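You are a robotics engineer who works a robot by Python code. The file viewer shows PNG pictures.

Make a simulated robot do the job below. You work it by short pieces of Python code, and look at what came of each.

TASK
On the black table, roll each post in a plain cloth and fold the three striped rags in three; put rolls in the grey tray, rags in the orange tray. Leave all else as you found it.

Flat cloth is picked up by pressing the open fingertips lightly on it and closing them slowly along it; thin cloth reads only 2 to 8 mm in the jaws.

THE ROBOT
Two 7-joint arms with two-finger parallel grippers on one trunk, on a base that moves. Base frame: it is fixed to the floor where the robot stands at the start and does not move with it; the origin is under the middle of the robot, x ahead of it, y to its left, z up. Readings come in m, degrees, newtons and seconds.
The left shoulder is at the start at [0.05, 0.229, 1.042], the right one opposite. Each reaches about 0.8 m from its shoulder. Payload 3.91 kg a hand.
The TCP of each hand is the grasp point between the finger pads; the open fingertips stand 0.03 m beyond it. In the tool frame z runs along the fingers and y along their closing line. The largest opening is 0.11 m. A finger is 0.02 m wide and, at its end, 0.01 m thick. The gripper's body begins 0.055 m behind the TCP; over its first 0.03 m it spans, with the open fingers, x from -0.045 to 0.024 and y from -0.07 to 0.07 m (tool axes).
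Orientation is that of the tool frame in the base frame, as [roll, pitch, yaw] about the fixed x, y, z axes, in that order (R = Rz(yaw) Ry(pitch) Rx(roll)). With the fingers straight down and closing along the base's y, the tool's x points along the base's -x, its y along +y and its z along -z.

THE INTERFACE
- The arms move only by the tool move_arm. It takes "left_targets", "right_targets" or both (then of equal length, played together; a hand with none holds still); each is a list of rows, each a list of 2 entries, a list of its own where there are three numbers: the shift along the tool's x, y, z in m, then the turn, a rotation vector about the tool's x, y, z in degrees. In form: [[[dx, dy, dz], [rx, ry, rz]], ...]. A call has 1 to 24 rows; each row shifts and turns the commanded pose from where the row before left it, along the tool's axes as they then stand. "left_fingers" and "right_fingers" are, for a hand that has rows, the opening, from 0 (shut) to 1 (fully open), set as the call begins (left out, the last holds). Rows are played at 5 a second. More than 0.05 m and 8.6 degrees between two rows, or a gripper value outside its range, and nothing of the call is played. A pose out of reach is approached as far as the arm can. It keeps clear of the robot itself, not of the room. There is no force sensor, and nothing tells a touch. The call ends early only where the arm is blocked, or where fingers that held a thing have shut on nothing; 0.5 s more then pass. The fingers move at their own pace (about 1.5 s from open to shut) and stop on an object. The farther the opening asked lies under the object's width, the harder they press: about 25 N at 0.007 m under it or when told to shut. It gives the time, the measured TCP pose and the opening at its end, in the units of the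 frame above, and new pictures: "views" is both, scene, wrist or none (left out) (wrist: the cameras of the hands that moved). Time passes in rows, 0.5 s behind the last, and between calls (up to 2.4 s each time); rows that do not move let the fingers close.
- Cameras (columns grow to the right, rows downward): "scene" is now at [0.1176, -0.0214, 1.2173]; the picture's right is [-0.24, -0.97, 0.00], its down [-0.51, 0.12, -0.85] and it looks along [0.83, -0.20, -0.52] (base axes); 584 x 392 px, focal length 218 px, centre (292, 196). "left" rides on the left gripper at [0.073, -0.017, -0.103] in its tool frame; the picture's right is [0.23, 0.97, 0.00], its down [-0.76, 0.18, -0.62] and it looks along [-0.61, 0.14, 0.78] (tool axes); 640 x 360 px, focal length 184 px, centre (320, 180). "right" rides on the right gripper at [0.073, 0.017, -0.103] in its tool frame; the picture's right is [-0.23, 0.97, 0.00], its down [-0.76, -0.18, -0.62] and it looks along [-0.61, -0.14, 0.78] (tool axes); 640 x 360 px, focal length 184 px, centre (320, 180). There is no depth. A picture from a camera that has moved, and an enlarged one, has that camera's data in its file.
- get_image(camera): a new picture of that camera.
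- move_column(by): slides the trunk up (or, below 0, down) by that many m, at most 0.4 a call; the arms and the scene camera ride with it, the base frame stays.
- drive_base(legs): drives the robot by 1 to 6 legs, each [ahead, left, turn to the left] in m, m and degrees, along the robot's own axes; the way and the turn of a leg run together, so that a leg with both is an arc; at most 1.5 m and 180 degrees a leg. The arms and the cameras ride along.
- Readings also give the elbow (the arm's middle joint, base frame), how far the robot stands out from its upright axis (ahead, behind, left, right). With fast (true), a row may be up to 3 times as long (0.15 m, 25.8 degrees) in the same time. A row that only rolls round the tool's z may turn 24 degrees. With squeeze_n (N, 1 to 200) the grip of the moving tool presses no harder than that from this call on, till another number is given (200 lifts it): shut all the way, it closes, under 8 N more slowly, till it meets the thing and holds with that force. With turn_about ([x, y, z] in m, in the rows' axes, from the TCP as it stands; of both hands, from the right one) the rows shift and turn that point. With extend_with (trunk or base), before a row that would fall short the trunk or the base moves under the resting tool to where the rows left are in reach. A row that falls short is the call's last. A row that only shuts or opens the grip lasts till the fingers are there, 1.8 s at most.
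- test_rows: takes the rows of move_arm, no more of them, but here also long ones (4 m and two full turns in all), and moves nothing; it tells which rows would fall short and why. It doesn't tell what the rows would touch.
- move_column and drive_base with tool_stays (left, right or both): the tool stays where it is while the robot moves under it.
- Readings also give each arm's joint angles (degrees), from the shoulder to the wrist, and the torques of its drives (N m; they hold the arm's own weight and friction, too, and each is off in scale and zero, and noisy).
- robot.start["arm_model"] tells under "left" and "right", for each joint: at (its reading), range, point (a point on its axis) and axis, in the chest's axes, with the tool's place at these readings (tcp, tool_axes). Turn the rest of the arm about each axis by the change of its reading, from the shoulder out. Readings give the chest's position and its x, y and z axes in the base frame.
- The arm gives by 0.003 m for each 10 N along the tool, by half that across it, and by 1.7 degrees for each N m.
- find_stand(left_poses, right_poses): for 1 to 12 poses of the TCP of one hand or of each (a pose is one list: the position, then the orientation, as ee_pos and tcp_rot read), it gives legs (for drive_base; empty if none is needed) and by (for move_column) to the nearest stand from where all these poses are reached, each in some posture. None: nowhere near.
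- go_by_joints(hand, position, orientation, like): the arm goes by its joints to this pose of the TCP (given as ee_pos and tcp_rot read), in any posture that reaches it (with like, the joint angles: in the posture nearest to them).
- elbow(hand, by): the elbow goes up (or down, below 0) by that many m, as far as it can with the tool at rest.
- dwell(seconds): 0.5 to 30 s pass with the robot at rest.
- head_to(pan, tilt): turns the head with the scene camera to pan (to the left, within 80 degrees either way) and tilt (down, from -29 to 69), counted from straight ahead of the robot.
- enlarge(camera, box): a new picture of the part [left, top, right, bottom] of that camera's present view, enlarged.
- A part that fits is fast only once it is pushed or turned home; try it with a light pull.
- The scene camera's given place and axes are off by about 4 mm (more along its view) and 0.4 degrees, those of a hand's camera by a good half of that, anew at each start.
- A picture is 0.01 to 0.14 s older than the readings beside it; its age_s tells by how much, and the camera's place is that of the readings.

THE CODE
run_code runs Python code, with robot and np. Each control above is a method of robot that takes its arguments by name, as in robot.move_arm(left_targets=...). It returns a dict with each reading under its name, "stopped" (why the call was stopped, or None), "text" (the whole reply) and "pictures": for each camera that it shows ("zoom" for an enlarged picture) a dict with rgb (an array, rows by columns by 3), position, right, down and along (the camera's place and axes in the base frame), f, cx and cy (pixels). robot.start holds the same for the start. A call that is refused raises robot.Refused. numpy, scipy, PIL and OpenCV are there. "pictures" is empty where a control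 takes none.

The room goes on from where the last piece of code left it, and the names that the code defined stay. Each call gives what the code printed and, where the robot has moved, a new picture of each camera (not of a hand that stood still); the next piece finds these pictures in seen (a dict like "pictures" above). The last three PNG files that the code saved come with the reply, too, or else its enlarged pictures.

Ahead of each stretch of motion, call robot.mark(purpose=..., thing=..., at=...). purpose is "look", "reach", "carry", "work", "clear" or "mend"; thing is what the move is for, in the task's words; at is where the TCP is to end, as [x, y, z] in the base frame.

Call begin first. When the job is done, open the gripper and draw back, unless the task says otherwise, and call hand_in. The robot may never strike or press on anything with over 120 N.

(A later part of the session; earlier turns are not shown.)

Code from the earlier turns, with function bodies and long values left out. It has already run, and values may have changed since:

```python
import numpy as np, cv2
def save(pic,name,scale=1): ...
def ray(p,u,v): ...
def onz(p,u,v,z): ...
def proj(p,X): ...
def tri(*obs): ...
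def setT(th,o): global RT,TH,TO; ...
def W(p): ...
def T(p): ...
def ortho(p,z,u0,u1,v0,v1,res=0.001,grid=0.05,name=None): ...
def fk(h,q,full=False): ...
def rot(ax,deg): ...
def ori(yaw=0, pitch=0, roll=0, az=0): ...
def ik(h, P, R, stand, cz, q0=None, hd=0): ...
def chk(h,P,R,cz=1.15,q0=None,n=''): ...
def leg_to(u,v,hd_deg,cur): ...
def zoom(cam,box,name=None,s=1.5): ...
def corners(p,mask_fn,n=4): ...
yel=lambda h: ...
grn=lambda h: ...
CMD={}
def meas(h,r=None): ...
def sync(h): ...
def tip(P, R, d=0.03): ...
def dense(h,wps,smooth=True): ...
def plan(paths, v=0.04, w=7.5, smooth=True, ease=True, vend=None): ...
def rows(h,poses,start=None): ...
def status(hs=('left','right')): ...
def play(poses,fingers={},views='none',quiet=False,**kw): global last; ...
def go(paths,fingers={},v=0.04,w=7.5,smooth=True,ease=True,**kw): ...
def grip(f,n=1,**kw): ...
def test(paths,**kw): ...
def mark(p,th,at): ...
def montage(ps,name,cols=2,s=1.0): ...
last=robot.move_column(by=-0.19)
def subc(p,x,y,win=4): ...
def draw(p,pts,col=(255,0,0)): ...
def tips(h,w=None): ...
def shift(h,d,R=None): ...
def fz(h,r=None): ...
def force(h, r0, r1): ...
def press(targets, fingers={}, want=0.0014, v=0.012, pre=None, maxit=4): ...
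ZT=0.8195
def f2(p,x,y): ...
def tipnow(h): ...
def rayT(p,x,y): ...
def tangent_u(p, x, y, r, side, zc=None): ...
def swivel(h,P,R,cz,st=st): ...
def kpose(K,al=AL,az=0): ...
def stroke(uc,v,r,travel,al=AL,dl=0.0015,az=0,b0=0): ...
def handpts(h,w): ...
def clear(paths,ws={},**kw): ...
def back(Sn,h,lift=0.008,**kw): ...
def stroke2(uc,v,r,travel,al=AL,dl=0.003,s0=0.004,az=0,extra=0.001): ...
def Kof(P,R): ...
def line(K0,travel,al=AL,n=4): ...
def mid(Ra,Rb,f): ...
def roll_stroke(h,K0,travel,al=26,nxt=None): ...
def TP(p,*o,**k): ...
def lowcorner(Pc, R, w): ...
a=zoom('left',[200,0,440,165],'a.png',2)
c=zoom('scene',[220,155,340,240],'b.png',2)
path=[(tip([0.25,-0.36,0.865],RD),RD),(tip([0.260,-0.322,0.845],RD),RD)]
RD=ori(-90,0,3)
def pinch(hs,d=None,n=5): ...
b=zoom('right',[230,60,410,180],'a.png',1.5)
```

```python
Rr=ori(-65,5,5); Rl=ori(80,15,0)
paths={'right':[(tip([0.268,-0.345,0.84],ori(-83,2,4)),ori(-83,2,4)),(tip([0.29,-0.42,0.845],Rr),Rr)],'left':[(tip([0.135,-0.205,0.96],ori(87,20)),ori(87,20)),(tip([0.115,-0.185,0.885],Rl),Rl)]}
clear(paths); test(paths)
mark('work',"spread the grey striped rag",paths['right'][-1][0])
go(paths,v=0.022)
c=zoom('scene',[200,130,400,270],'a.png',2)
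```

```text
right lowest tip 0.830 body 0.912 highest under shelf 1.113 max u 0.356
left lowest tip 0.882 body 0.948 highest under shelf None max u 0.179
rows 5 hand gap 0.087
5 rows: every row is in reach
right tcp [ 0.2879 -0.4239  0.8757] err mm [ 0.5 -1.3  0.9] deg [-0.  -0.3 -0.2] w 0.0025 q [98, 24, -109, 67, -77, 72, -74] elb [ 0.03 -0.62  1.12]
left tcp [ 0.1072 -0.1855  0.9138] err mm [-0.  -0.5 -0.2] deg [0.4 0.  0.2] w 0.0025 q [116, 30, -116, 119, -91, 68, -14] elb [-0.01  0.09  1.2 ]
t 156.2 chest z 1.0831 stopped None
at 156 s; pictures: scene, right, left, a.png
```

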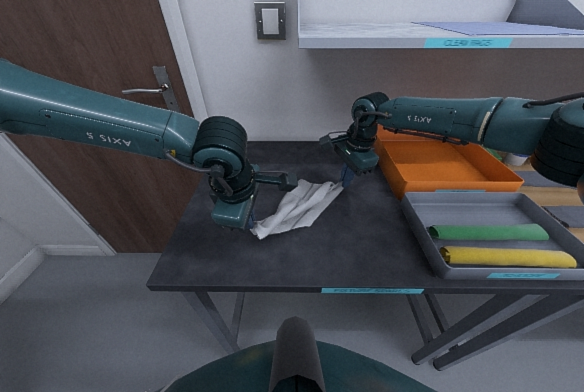

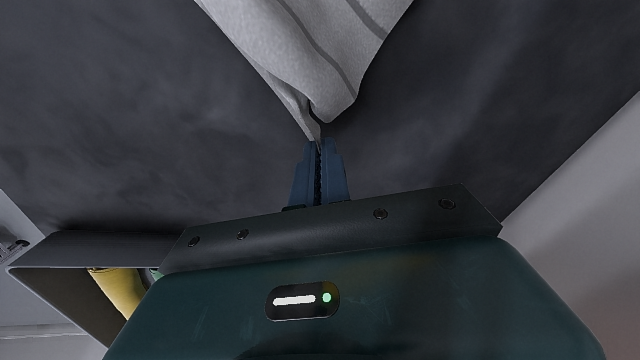

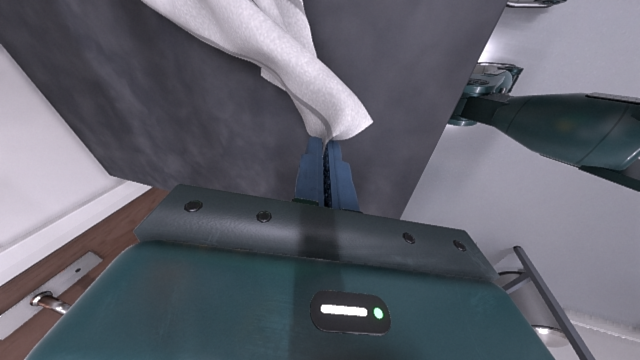

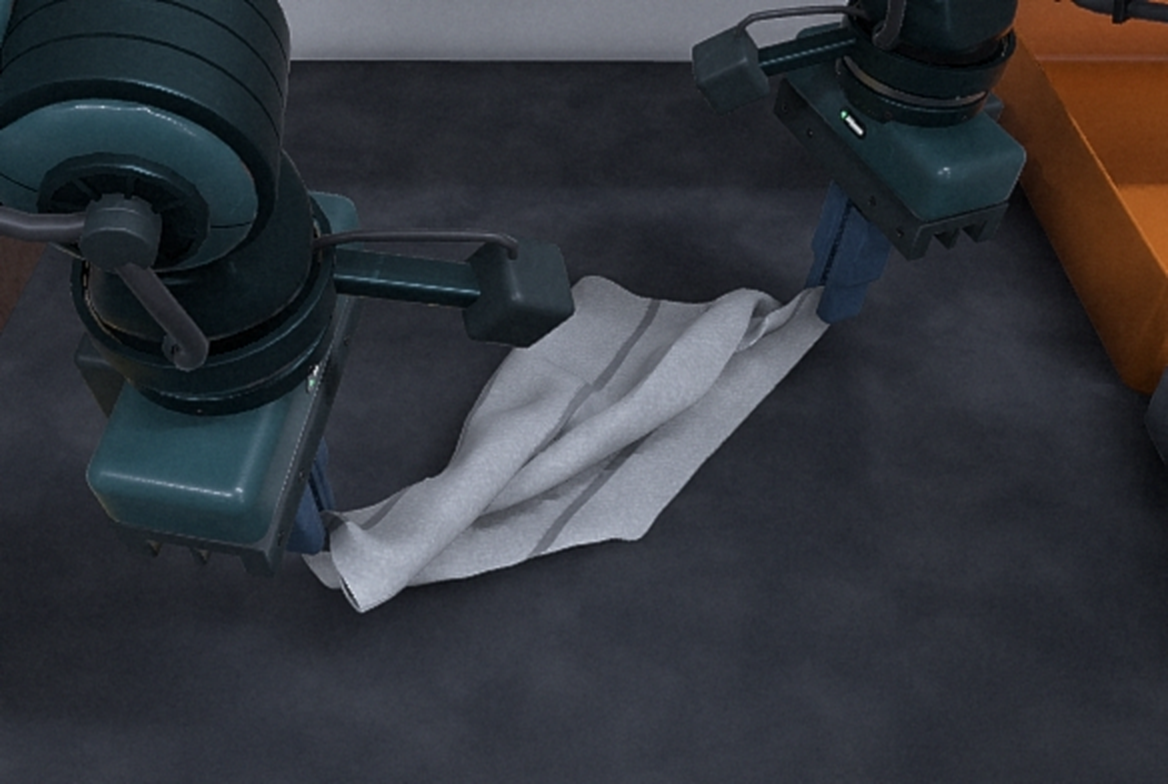

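```python
rb=last
play({'left':[CMD['left']]*2},{'left':0},squeeze_n=2)
go({'left':[(tip([0.075,-0.14,0.868],Rl),Rl)]},v=0.012)
print(force('left',rb,last),force('right',rb,last),last['right_grip_width'])
c=zoom('scene',[180,140,380,280],'a.png',2);a=zoom('left',[130,0,430,180],'b.png',1.6)
```

```text
left tcp [ 0.1062 -0.1856  0.9136] err mm [-1.  -0.6 -0.4] deg [ 0.4 -0.1  0.2] w 0.0032 q [116, 30, -116, 119, -91, 68, -13] elb [-0.01  0.09  1.2 ]
t 157.0 chest z 1.083 stopped None
left tcp [ 0.067  -0.1407  0.8974] err mm [-0.2 -0.7  0.4] deg [ 0.4 -0.1  0.2] w 0.003 q [118, 40, -120, 131, -97, 67, -10] elb [-0.03  0.13  1.19]
t 158.8 chest z 1.0819 stopped None
[-0.5934 -2.1595 -3.    ] [ 0.8735 -0.2062 -0.9619] 0.0025
at 160 s; pictures: scene, left, a.png, b.png
```

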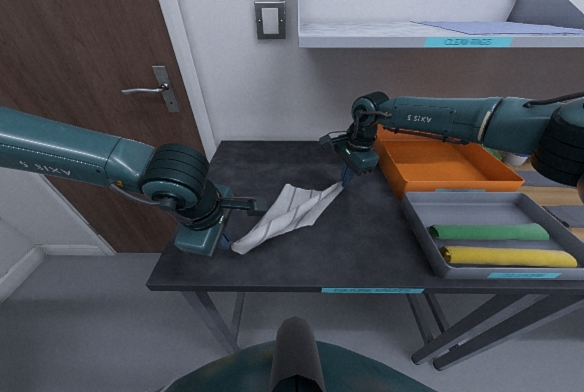

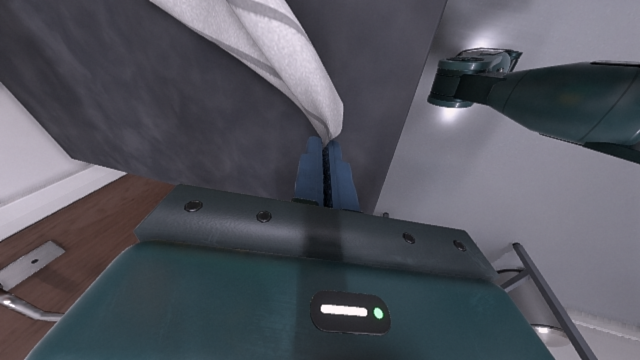

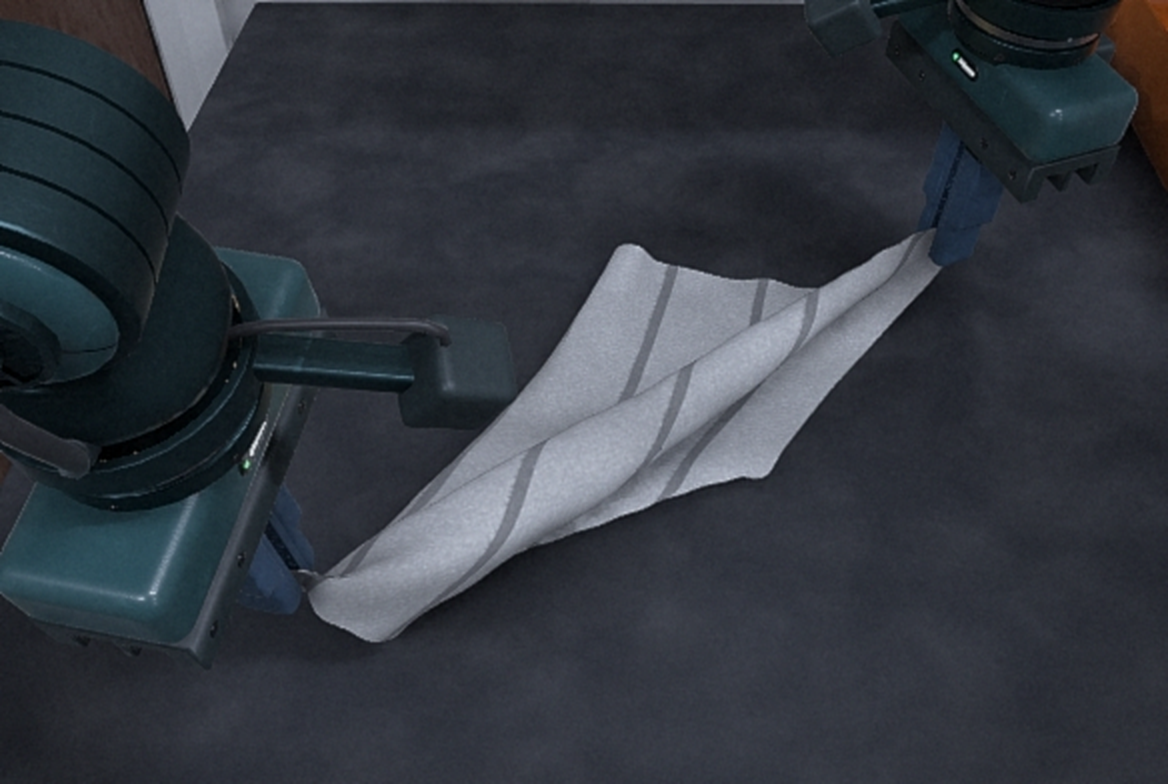

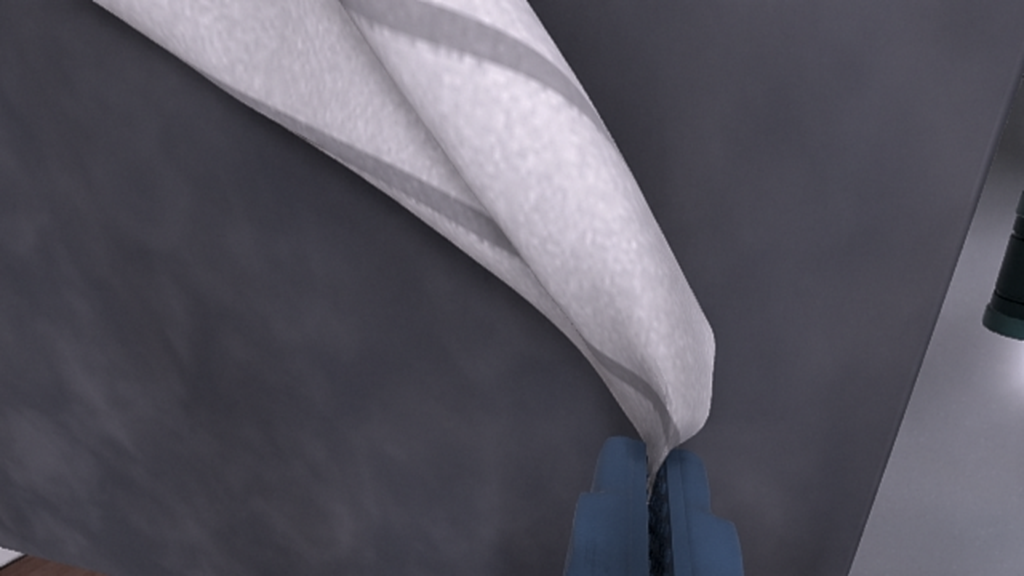

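```python
Cc=T(onz(c,627/2,245/2,ZT+0.006)); print(Cc,T(onz(c,672/2,266/2,ZT+0.002)),T(onz(c,545/2,362/2,ZT+0.002)))
mark('work',"spread the grey striped rag",tip([0.078,-0.143,0.835],Rl))
go({'left':[(tip([0.078,-0.143,0.835],Rl),Rl)]},v=0.018,quiet=True)
RC=ori(70,8,-10)
mark('clear',"the grey striped rag",tip([0.07,-0.125,0.87],Rl))
play({'left':[shift('left',d) for d in ([0,0,0],[0,0,0.002],[-0.004,0.008,0.015],[0,0.01,0.035])]},{'left':0.03},squeeze_n=200,quiet=True)
path=[(tip([0.17,-0.18,0.89],mid(Rl,RC,0.5)),mid(Rl,RC,0.5)),(tip([Cc[0]-0.02,Cc[1]+0.012,0.855],RC),RC)]
clear({'left':path}); test({'left':path})
c=zoom('scene',[260,170,330,215],'b.png',1.6)
```

```text
[ 0.3218 -0.2654  0.8255] [ 0.309  -0.2897  0.8215] [ 0.235  -0.2268  0.8215]
left lowest tip 0.849 body 0.922 highest under shelf 1.042 max u 0.363
rows 8 hand gap 0.014
8 rows: every row is in reach
at 162 s; pictures: scene, left, b.png
```

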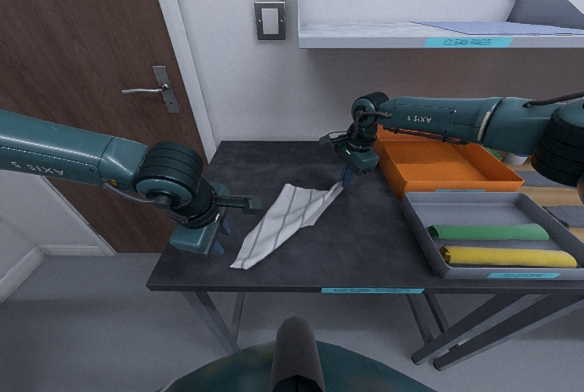

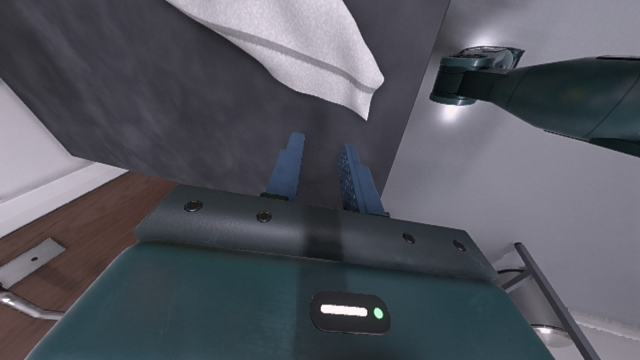

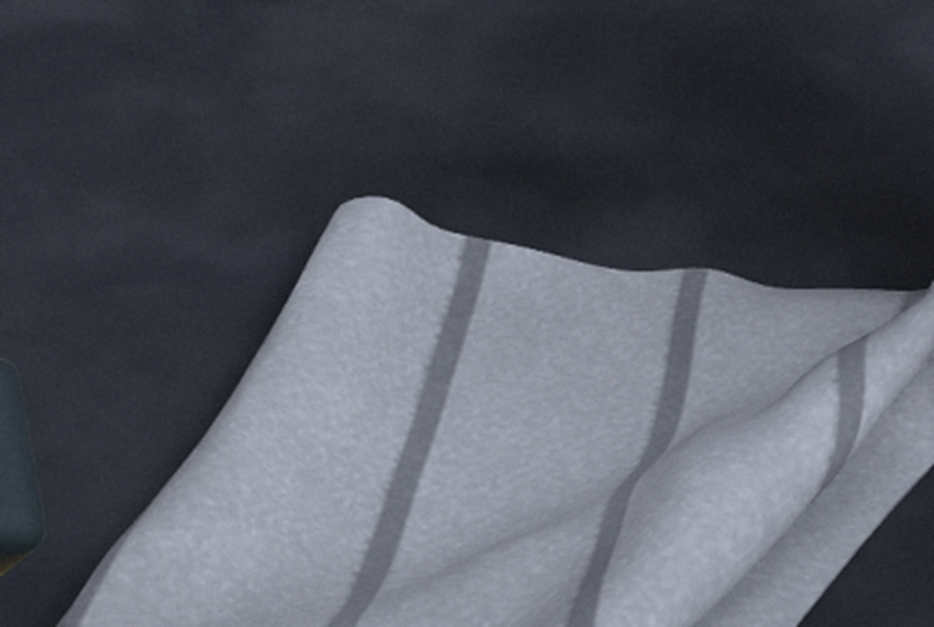

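```python
RC=ori(0,15,0,az=-24); dC=rot('z',-24)@[1,0,0]
Pc=np.array([0.322,-0.2645,0])-dC*0.014
Rr2=ori(-48,5,16); tr=tipnow('right')
paths={'left':[(tip([0.19,-0.19,0.885],mid(CMD['left'][1],RC,0.55)),mid(CMD['left'][1],RC,0.55)),(tip([Pc[0]-0.006,Pc[1]+0.002,0.852],RC),RC)],
       'right':[(tip(tr,mid(CMD['right'][1],Rr2,0.7)),mid(CMD['right'][1],Rr2,0.7)),(tip(tr,Rr2),Rr2)]}
clear(paths,{'left':0.026}); test(paths)
mark('reach',"the other corner of the grey striped rag",tip([Pc[0],Pc[1],ZT],RC))
go(paths,{'left':0.026},squeeze_n=25)
a=zoom('left',[210,40,450,200]); montage([draw(a,tips('left'))],'a.png',cols=1,s=2)
ortho(a,ZT+0.006,0.22,0.38,-0.36,-0.18,res=0.0003,grid=0.02,name='b.png');
```

```text
left lowest tip 0.849 body 0.928 highest under shelf 1.073 max u 0.334
right lowest tip 0.841 body 0.906 highest under shelf 1.113 max u 0.356
rows 15 hand gap 0.046
15 rows: every row is in reach
left tcp [ 0.2952 -0.2543  0.8807] err mm [-0.9 -0.6 -0.3] deg [ 0.1  0.2 -0. ] w 0.026 q [98, 9, -109, 63, -81, 65, -152] elb [ 0.05 -0.02  1.12]
right tcp [ 0.2879 -0.43    0.8742] err mm [ 0.5 -1.7  0.5] deg [-0.  -0.1 -0.3] w 0.0025 q [94, 30, -103, 68, -73, 68, -96] elb [ 0.02 -0.65  1.1 ]
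t 165.7 chest z 1.0818 stopped None
at 166 s; pictures: scene, right, left, a.png, b.png
```

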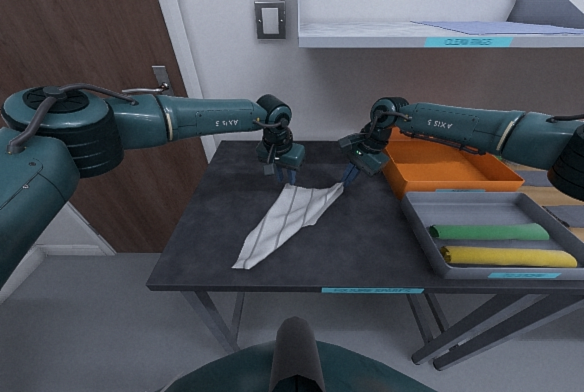

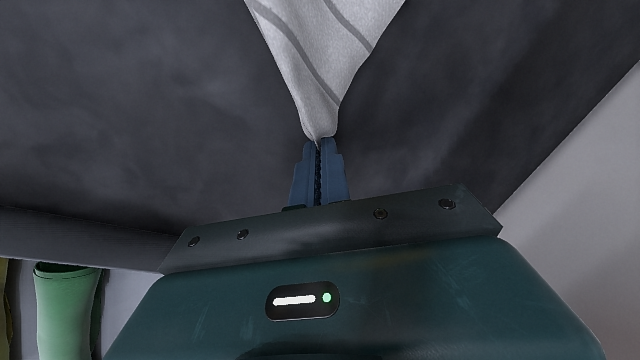

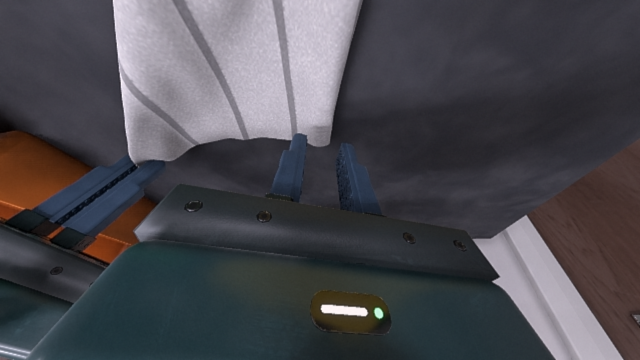

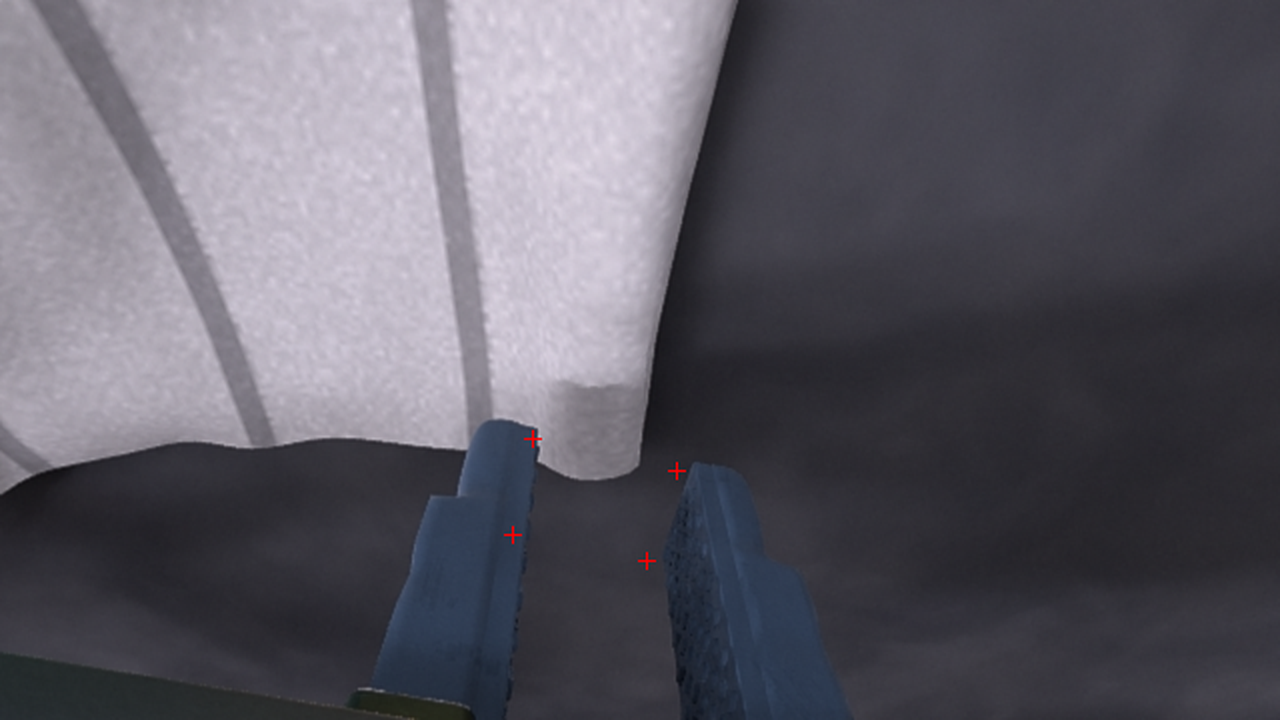

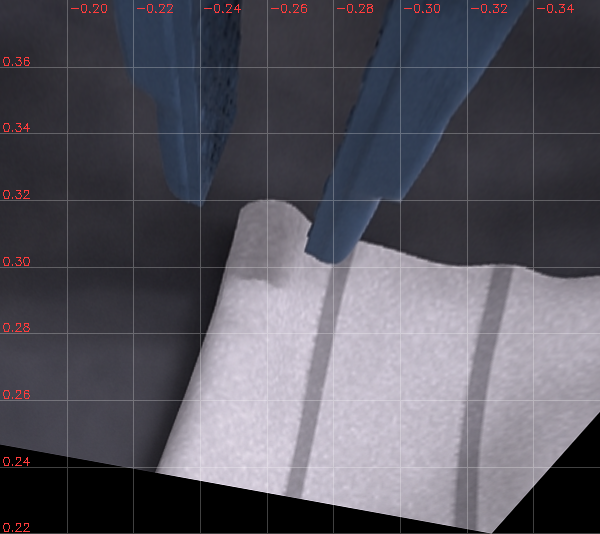

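```python
go({'left':[(tip([0.304,-0.2585,0.8235],RC),RC)]},{'left':0.027},v=0.012)
pinch(['left'],n=4)
a=zoom('left',[210,40,450,200],'a.png',1.5)
```

```text
left tcp [ 0.2963 -0.2554  0.8534] err mm [-0.6 -0.1  0.9] deg [ 0.  -0.   0.2] w 0.026 q [96, 8, -110, 62, -83, 63, -151] elb [ 0.05 -0.02  1.1 ]
t 166.8 chest z 1.0819 stopped None
left tcp [ 0.296  -0.2562  0.8534] err mm [-0.9 -0.9 -0.1] deg [ 0.  -0.1  0.1] w 0.0088 q [96, 8, -110, 62, -83, 63, -151] elb [ 0.05 -0.02  1.1 ]
t 169.4 chest z 1.0818 stopped None
at 169 s; pictures: scene, left, a.png
```

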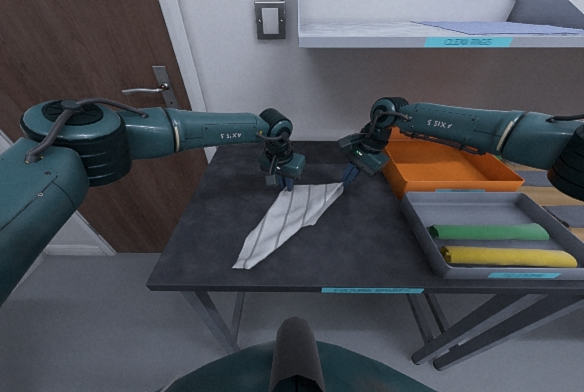

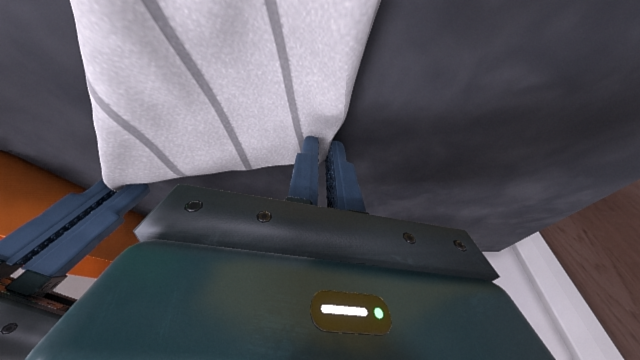

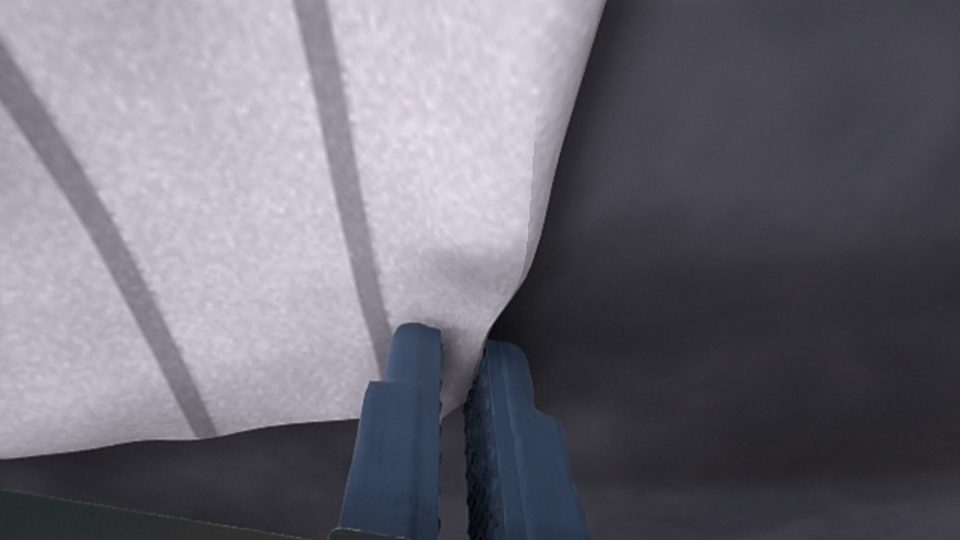

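```python
grip({'left':0},squeeze_n=200)
a=zoom('left',[260,90,390,180],'a.png',1.5)
```

```text
left tcp [ 0.296  -0.2562  0.8534] err mm [-0.9 -0.9 -0.1] deg [ 0.1 -0.2  0.2] w 0.0088 q [96, 8, -110, 62, -83, 62, -151] elb [ 0.05 -0.02  1.1 ]
t 169.7 chest z 1.0818 stopped None
at 170 s; pictures: scene, a.png
```

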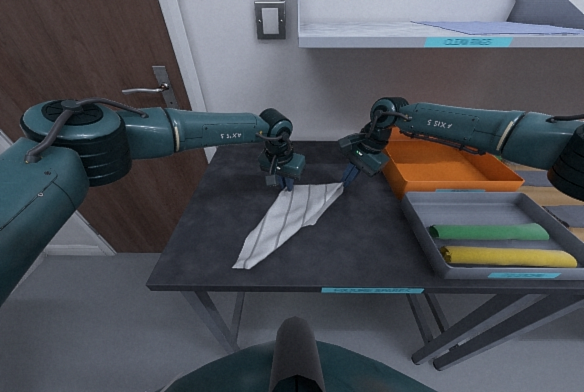

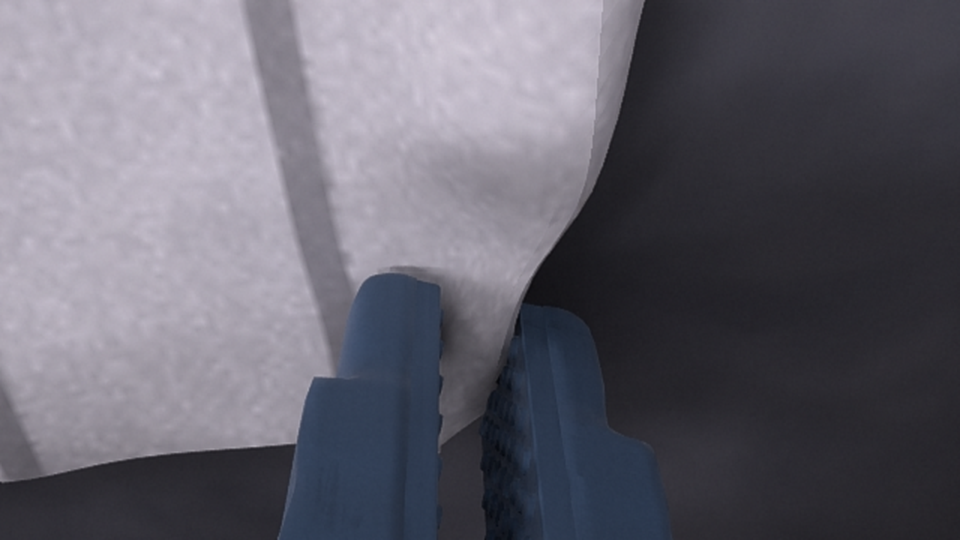

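```python
def LR(u,z,vc,half,pl,pr,du=0):
    Rl=ori(*pl[:3],az=pl[3] if len(pl)>3 else 0);Rr=ori(*pr[:3],az=pr[3] if len(pr)>3 else 0)
    return (tip([u+du,vc+half,z],Rl),Rl),(tip([u-du,vc-half,z],Rr),Rr)
W1=[LR(0.285,0.85,-0.337,0.080,(0,15,0,-20),(-48,8,16),0.006),LR(0.21,0.895,-0.315,0.080,(0,16,-4,-12),(-50,14,14),0.003),LR(0.135,1.0,-0.295,0.080,(0,18,-8,-5),(-52,18,12)),LR(0.10,1.15,-0.29,0.080,(0,20,-10,0),(-54,20,12))]
paths={'left':[w[0] for w in W1],'right':[w[1] for w in W1]}
clear(paths); test(paths)
mark('work',"lift the grey striped rag to spread it",paths['right'][-1][0])
go({h:p[:2] for h,p in paths.items()},v=[0.015,0.025],views='none')
c=zoom('scene',[180,110,420,280],'a.png',1.5)
```

```text
left lowest tip 0.841 body 0.920 highest under shelf 1.007 max u 0.325
right lowest tip 0.844 body 0.907 highest under shelf 1.075 max u 0.340
rows 12 hand gap 0.032
12 rows: every row is in reach
left tcp [ 0.2051 -0.232   0.9236] err mm [-0.2 -0.6 -0.2] deg [ 0.4 -0.1 -0.1] w 0.0085 q [109, 22, -111, 94, -85, 64, -121] elb [0.02 0.05 1.17]
right tcp [ 0.2    -0.4027  0.9236] err mm [ 0.2 -0.7  0.4] deg [ 0.   0.2 -0.4] w 0.0025 q [106, 40, -107, 102, -86, 63, -66] elb [-0.01 -0.69  1.14]
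t 171.7 chest z 1.0827 stopped None
at 172 s; pictures: scene, right, left, a.png
```

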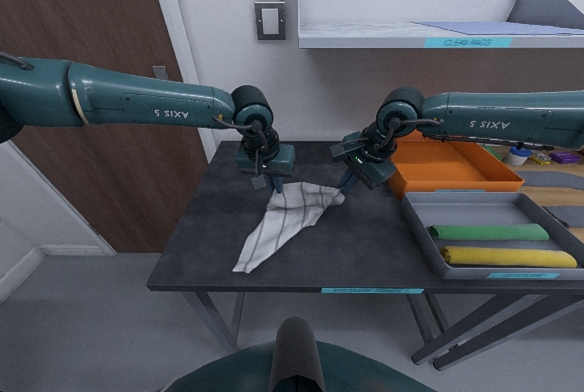

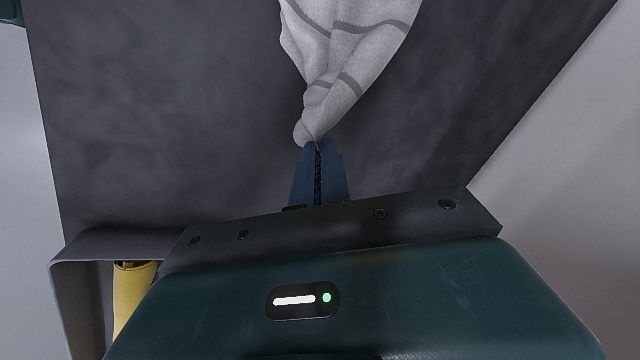

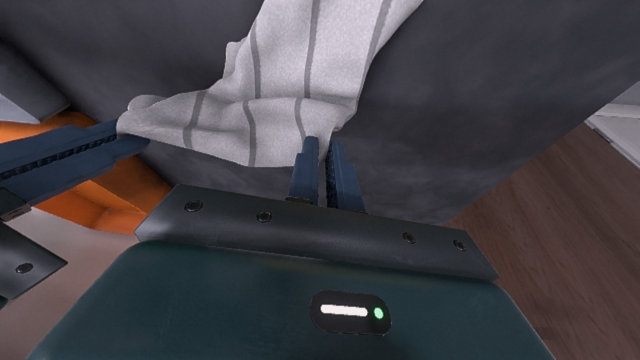

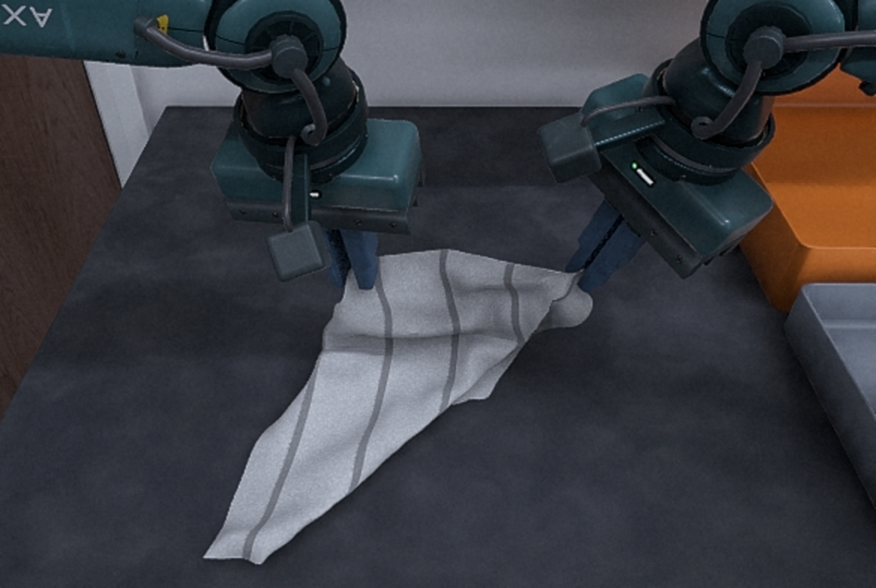

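```python
go({h:p[2:] for h,p in paths.items()},v=0.035)
c=zoom('scene',[150,60,450,300],'a.png',2)
```

```text
left tcp [ 0.0898 -0.2069  1.1783] err mm [ 0.  -1.8  0.5] deg [0.4 0.1 0.3] w 0.0085 q [138, 32, -95, 103, -62, 86, -106] elb [-0.08  0.1   1.28]
right tcp [ 0.0894 -0.3756  1.1778] err mm [-0.3  0.2  0.2] deg [-0.2 -0.1 -0.4] w 0.0025 q [134, 38, -90, 106, -64, 88, -52] elb [-0.07 -0.68  1.26]
t 174.2 chest z 1.0824 stopped None
at 175 s; pictures: scene, right, left, a.png
```

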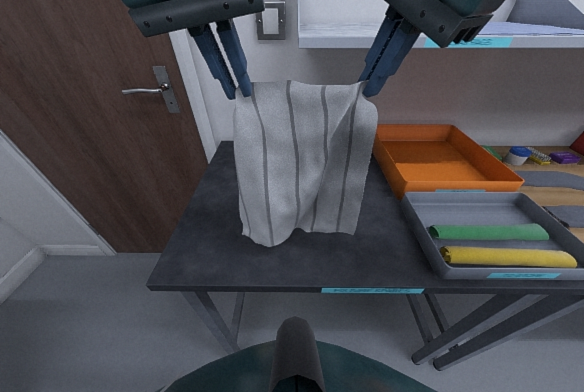

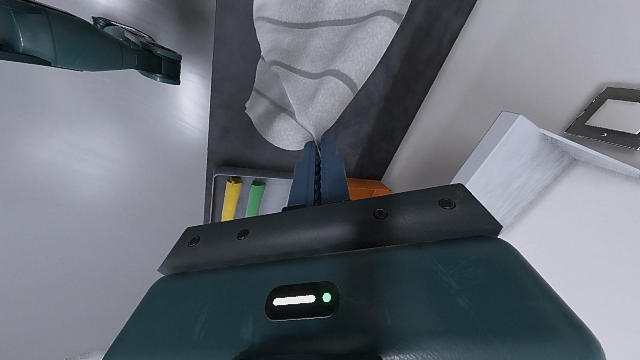

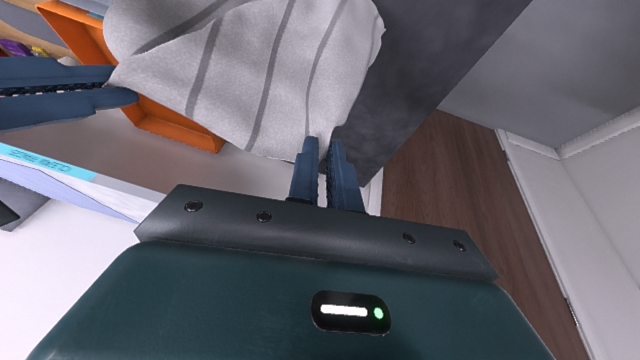

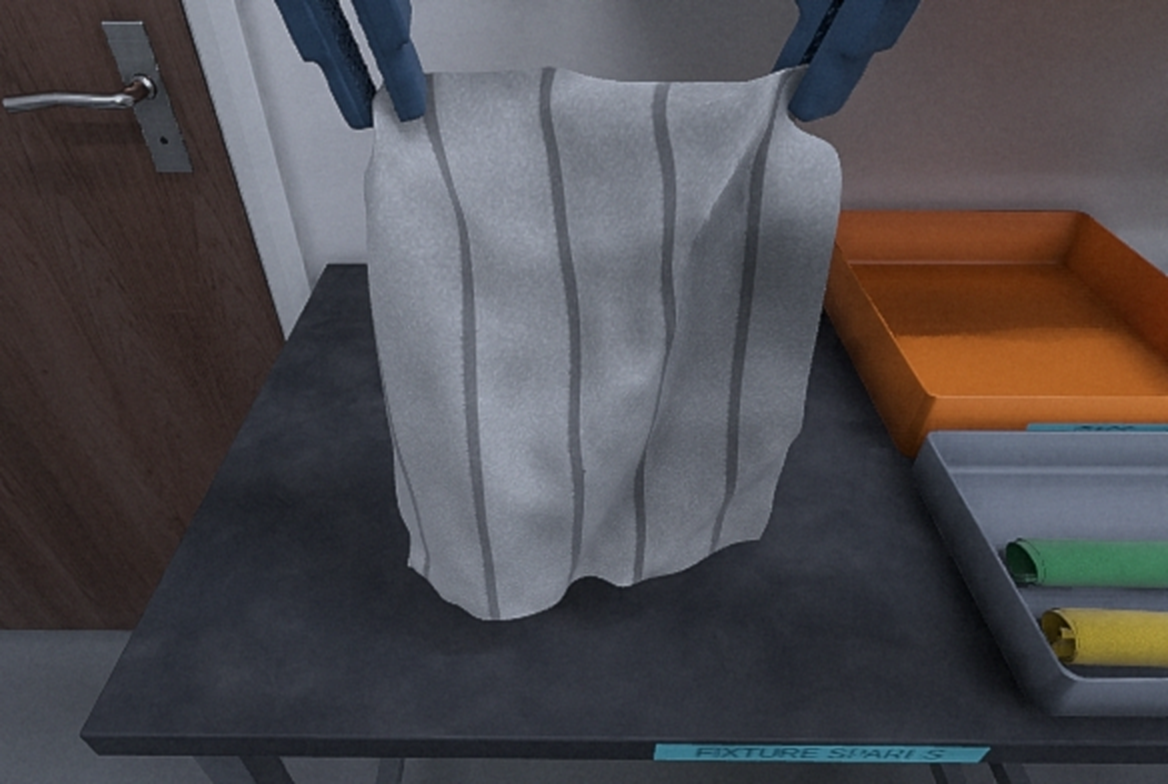

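```python
pR=seen['right'];pL=seen['left']
b=zoom('right',[200,0,440,170],'a.png',1.6); a=zoom('left',[200,0,440,180],'b.png',1.6)
print('bottom right',T(tri((c,762/2,540/2),(pR,246,108))[0]),tri((c,762/2,540/2),(pR,246,108))[1])
print('bottom left',T(tri((c,408/2,567/2),(pL,385,29))[0]),tri((c,408/2,567/2),(pL,385,29))[1])
print('top mid',T(tri((c,550/2,68/2),(pL,246,151))[0]))
```

```text
bottom right [ 0.0638 -0.3933  0.9378] [0.0001, 0.0001]
bottom left [ 0.0873 -0.1799  0.8804] [0.005, 0.005]
top mid [ 0.1242 -0.2747  1.1588]
at 177 s; pictures: a.png, b.png
```

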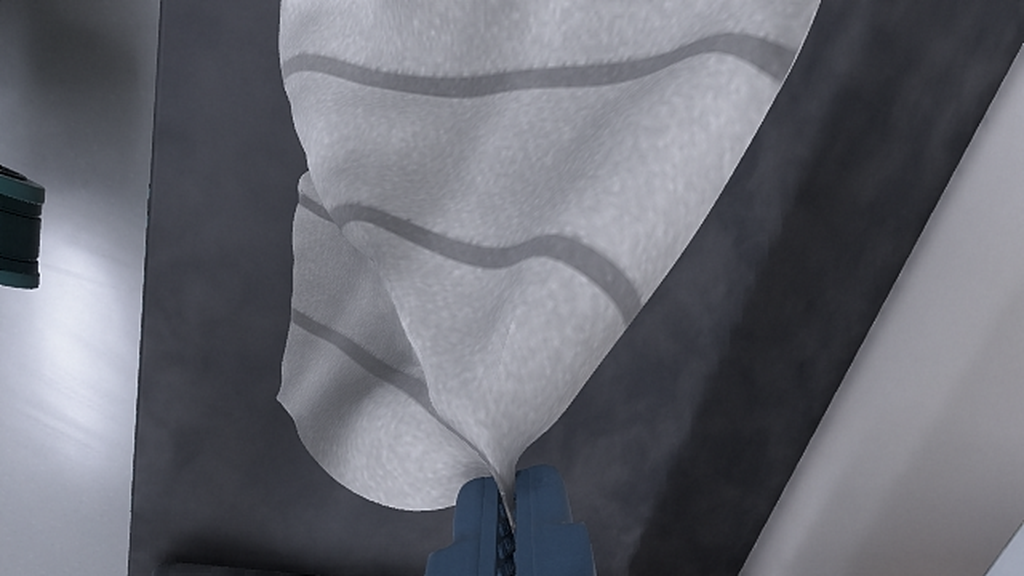

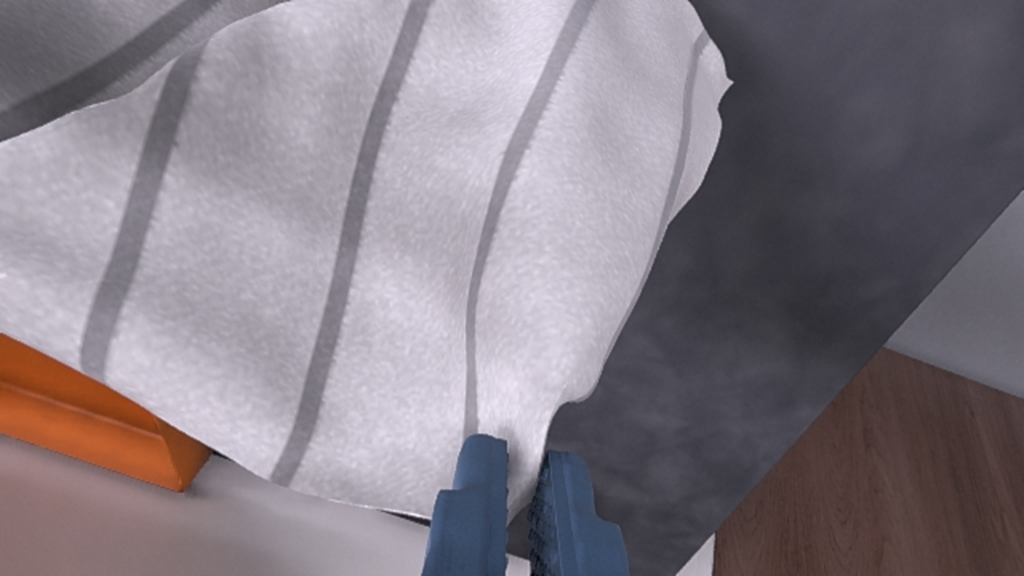

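```python
W2=[LR(0.068,1.108,-0.285,0.081,(8,20,-10,0),(-54,20,12)),LR(0.12,1.062,-0.285,0.081,(18,22,-10,0),(-54,22,12)),LR(0.20,0.985,-0.285,0.081,(32,25,-12,0),(-54,25,12)),LR(0.275,0.908,-0.285,0.081,(45,28,-14,0),(-54,28,14)),LR(0.315,0.872,-0.286,0.081,(50,28,-14,0),(-54,28,14))]
paths={'left':[w[0] for w in W2],'right':[w[1] for w in W2]}
clear(paths); test(paths)
mark('work',"lay the grey striped rag flat",paths['right'][-1][0])
go(paths,v=0.022)
c=zoom('scene',[190,120,400,280],'a.png',2); a=zoom('left',[150,0,450,190],'b.png',1.5)
```

```text
left lowest tip 0.864 body 0.907 highest under shelf None max u 0.336
right lowest tip 0.866 body 0.907 highest under shelf 1.068 max u 0.338
rows 11 hand gap 0.010
11 rows: every row is in reach
left tcp [ 0.3002 -0.1992  0.8971] err mm [-0.7 -0.6 -0.6] deg [0.3 0.2 0. ] w 0.008 q [105, 24, -116, 83, -93, 46, -63] elb [0.02 0.06 1.15]
right tcp [ 0.3015 -0.3749  0.8982] err mm [ 0.5 -1.5  0.5] deg [ 0.  -0.2 -0.3] w 0.0025 q [100, 29, -109, 85, -99, 51, -60] elb [ 0.02 -0.64  1.12]
t 180.8 chest z 1.0815 stopped None
at 181 s; pictures: scene, right, left, a.png, b.png
```

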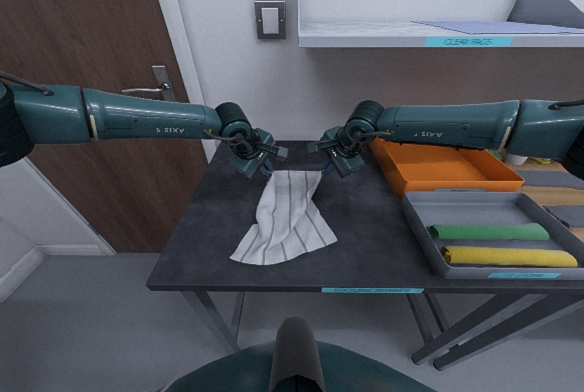

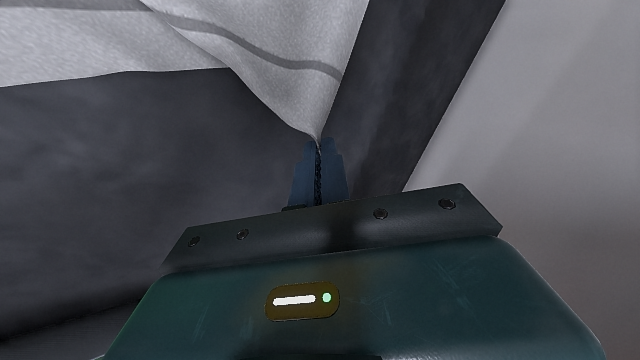

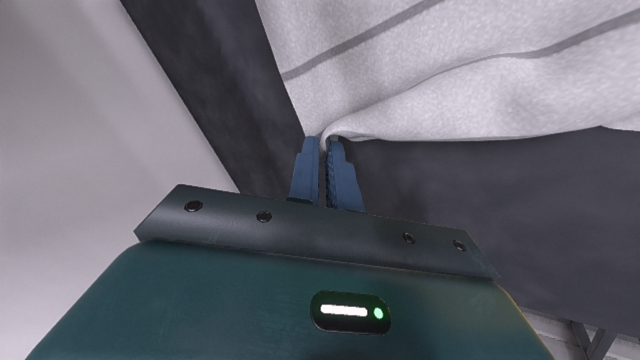

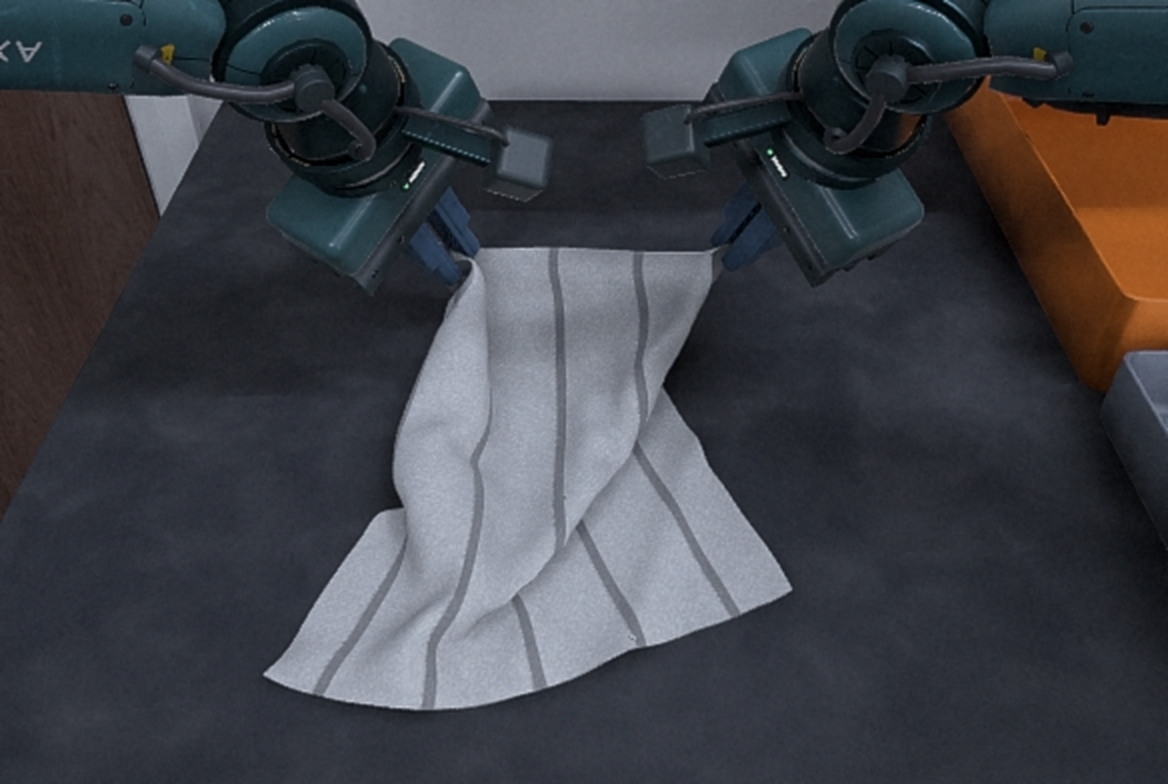

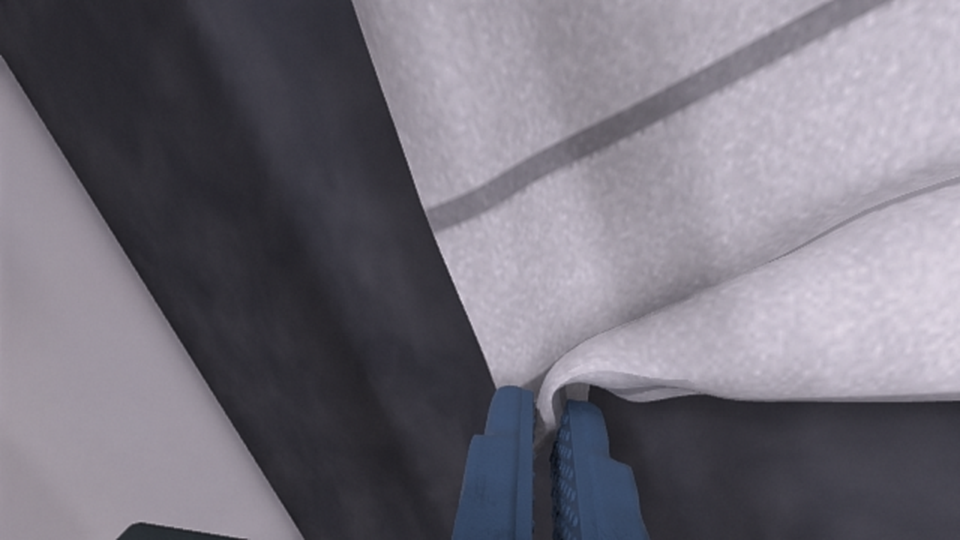

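```python
w=LR(0.335,0.838,-0.286,0.081,(50,28,-14,0),(-54,28,14))
go({'left':[w[0]],'right':[w[1]]},v=0.015,quiet=True)
mark('clear',"the grey striped rag",w[1][0]+[0,0,0.04])
play({'left':[shift('left',d) for d in ([0,0,0],[0,0.001,0.002],[-0.004,0.008,0.014],[-0.015,0.018,0.036])],'right':[shift('right',d) for d in ([0,0,0],[0,-0.001,0.002],[-0.004,-0.008,0.014],[-0.015,-0.018,0.036])]},{'left':0.026,'right':0.026},squeeze_n=200)
c=zoom('scene',[190,140,400,280],'a.png',2)
ortho(c,ZT+0.002,0.0,0.42,-0.5,-0.08,res=0.0005,grid=0.02,name='b.png');
```

```text
left tcp [ 0.3055 -0.1807  0.8993] err mm [-0.4 -0.1 -0.4] deg [0.2 0.1 0. ] w 0.026 q [104, 26, -116, 83, -93, 46, -66] elb [0.02 0.07 1.14]
right tcp [ 0.3058 -0.3922  0.8999] err mm [-0.1 -0.8  0.2] deg [ 0.  -0.2 -0.3] w 0.0265 q [100, 31, -109, 84, -98, 50, -62] elb [ 0.02 -0.65  1.13]
t 183.9 chest z 1.0826 stopped None
at 184 s; pictures: scene, right, left, a.png, b.png
```

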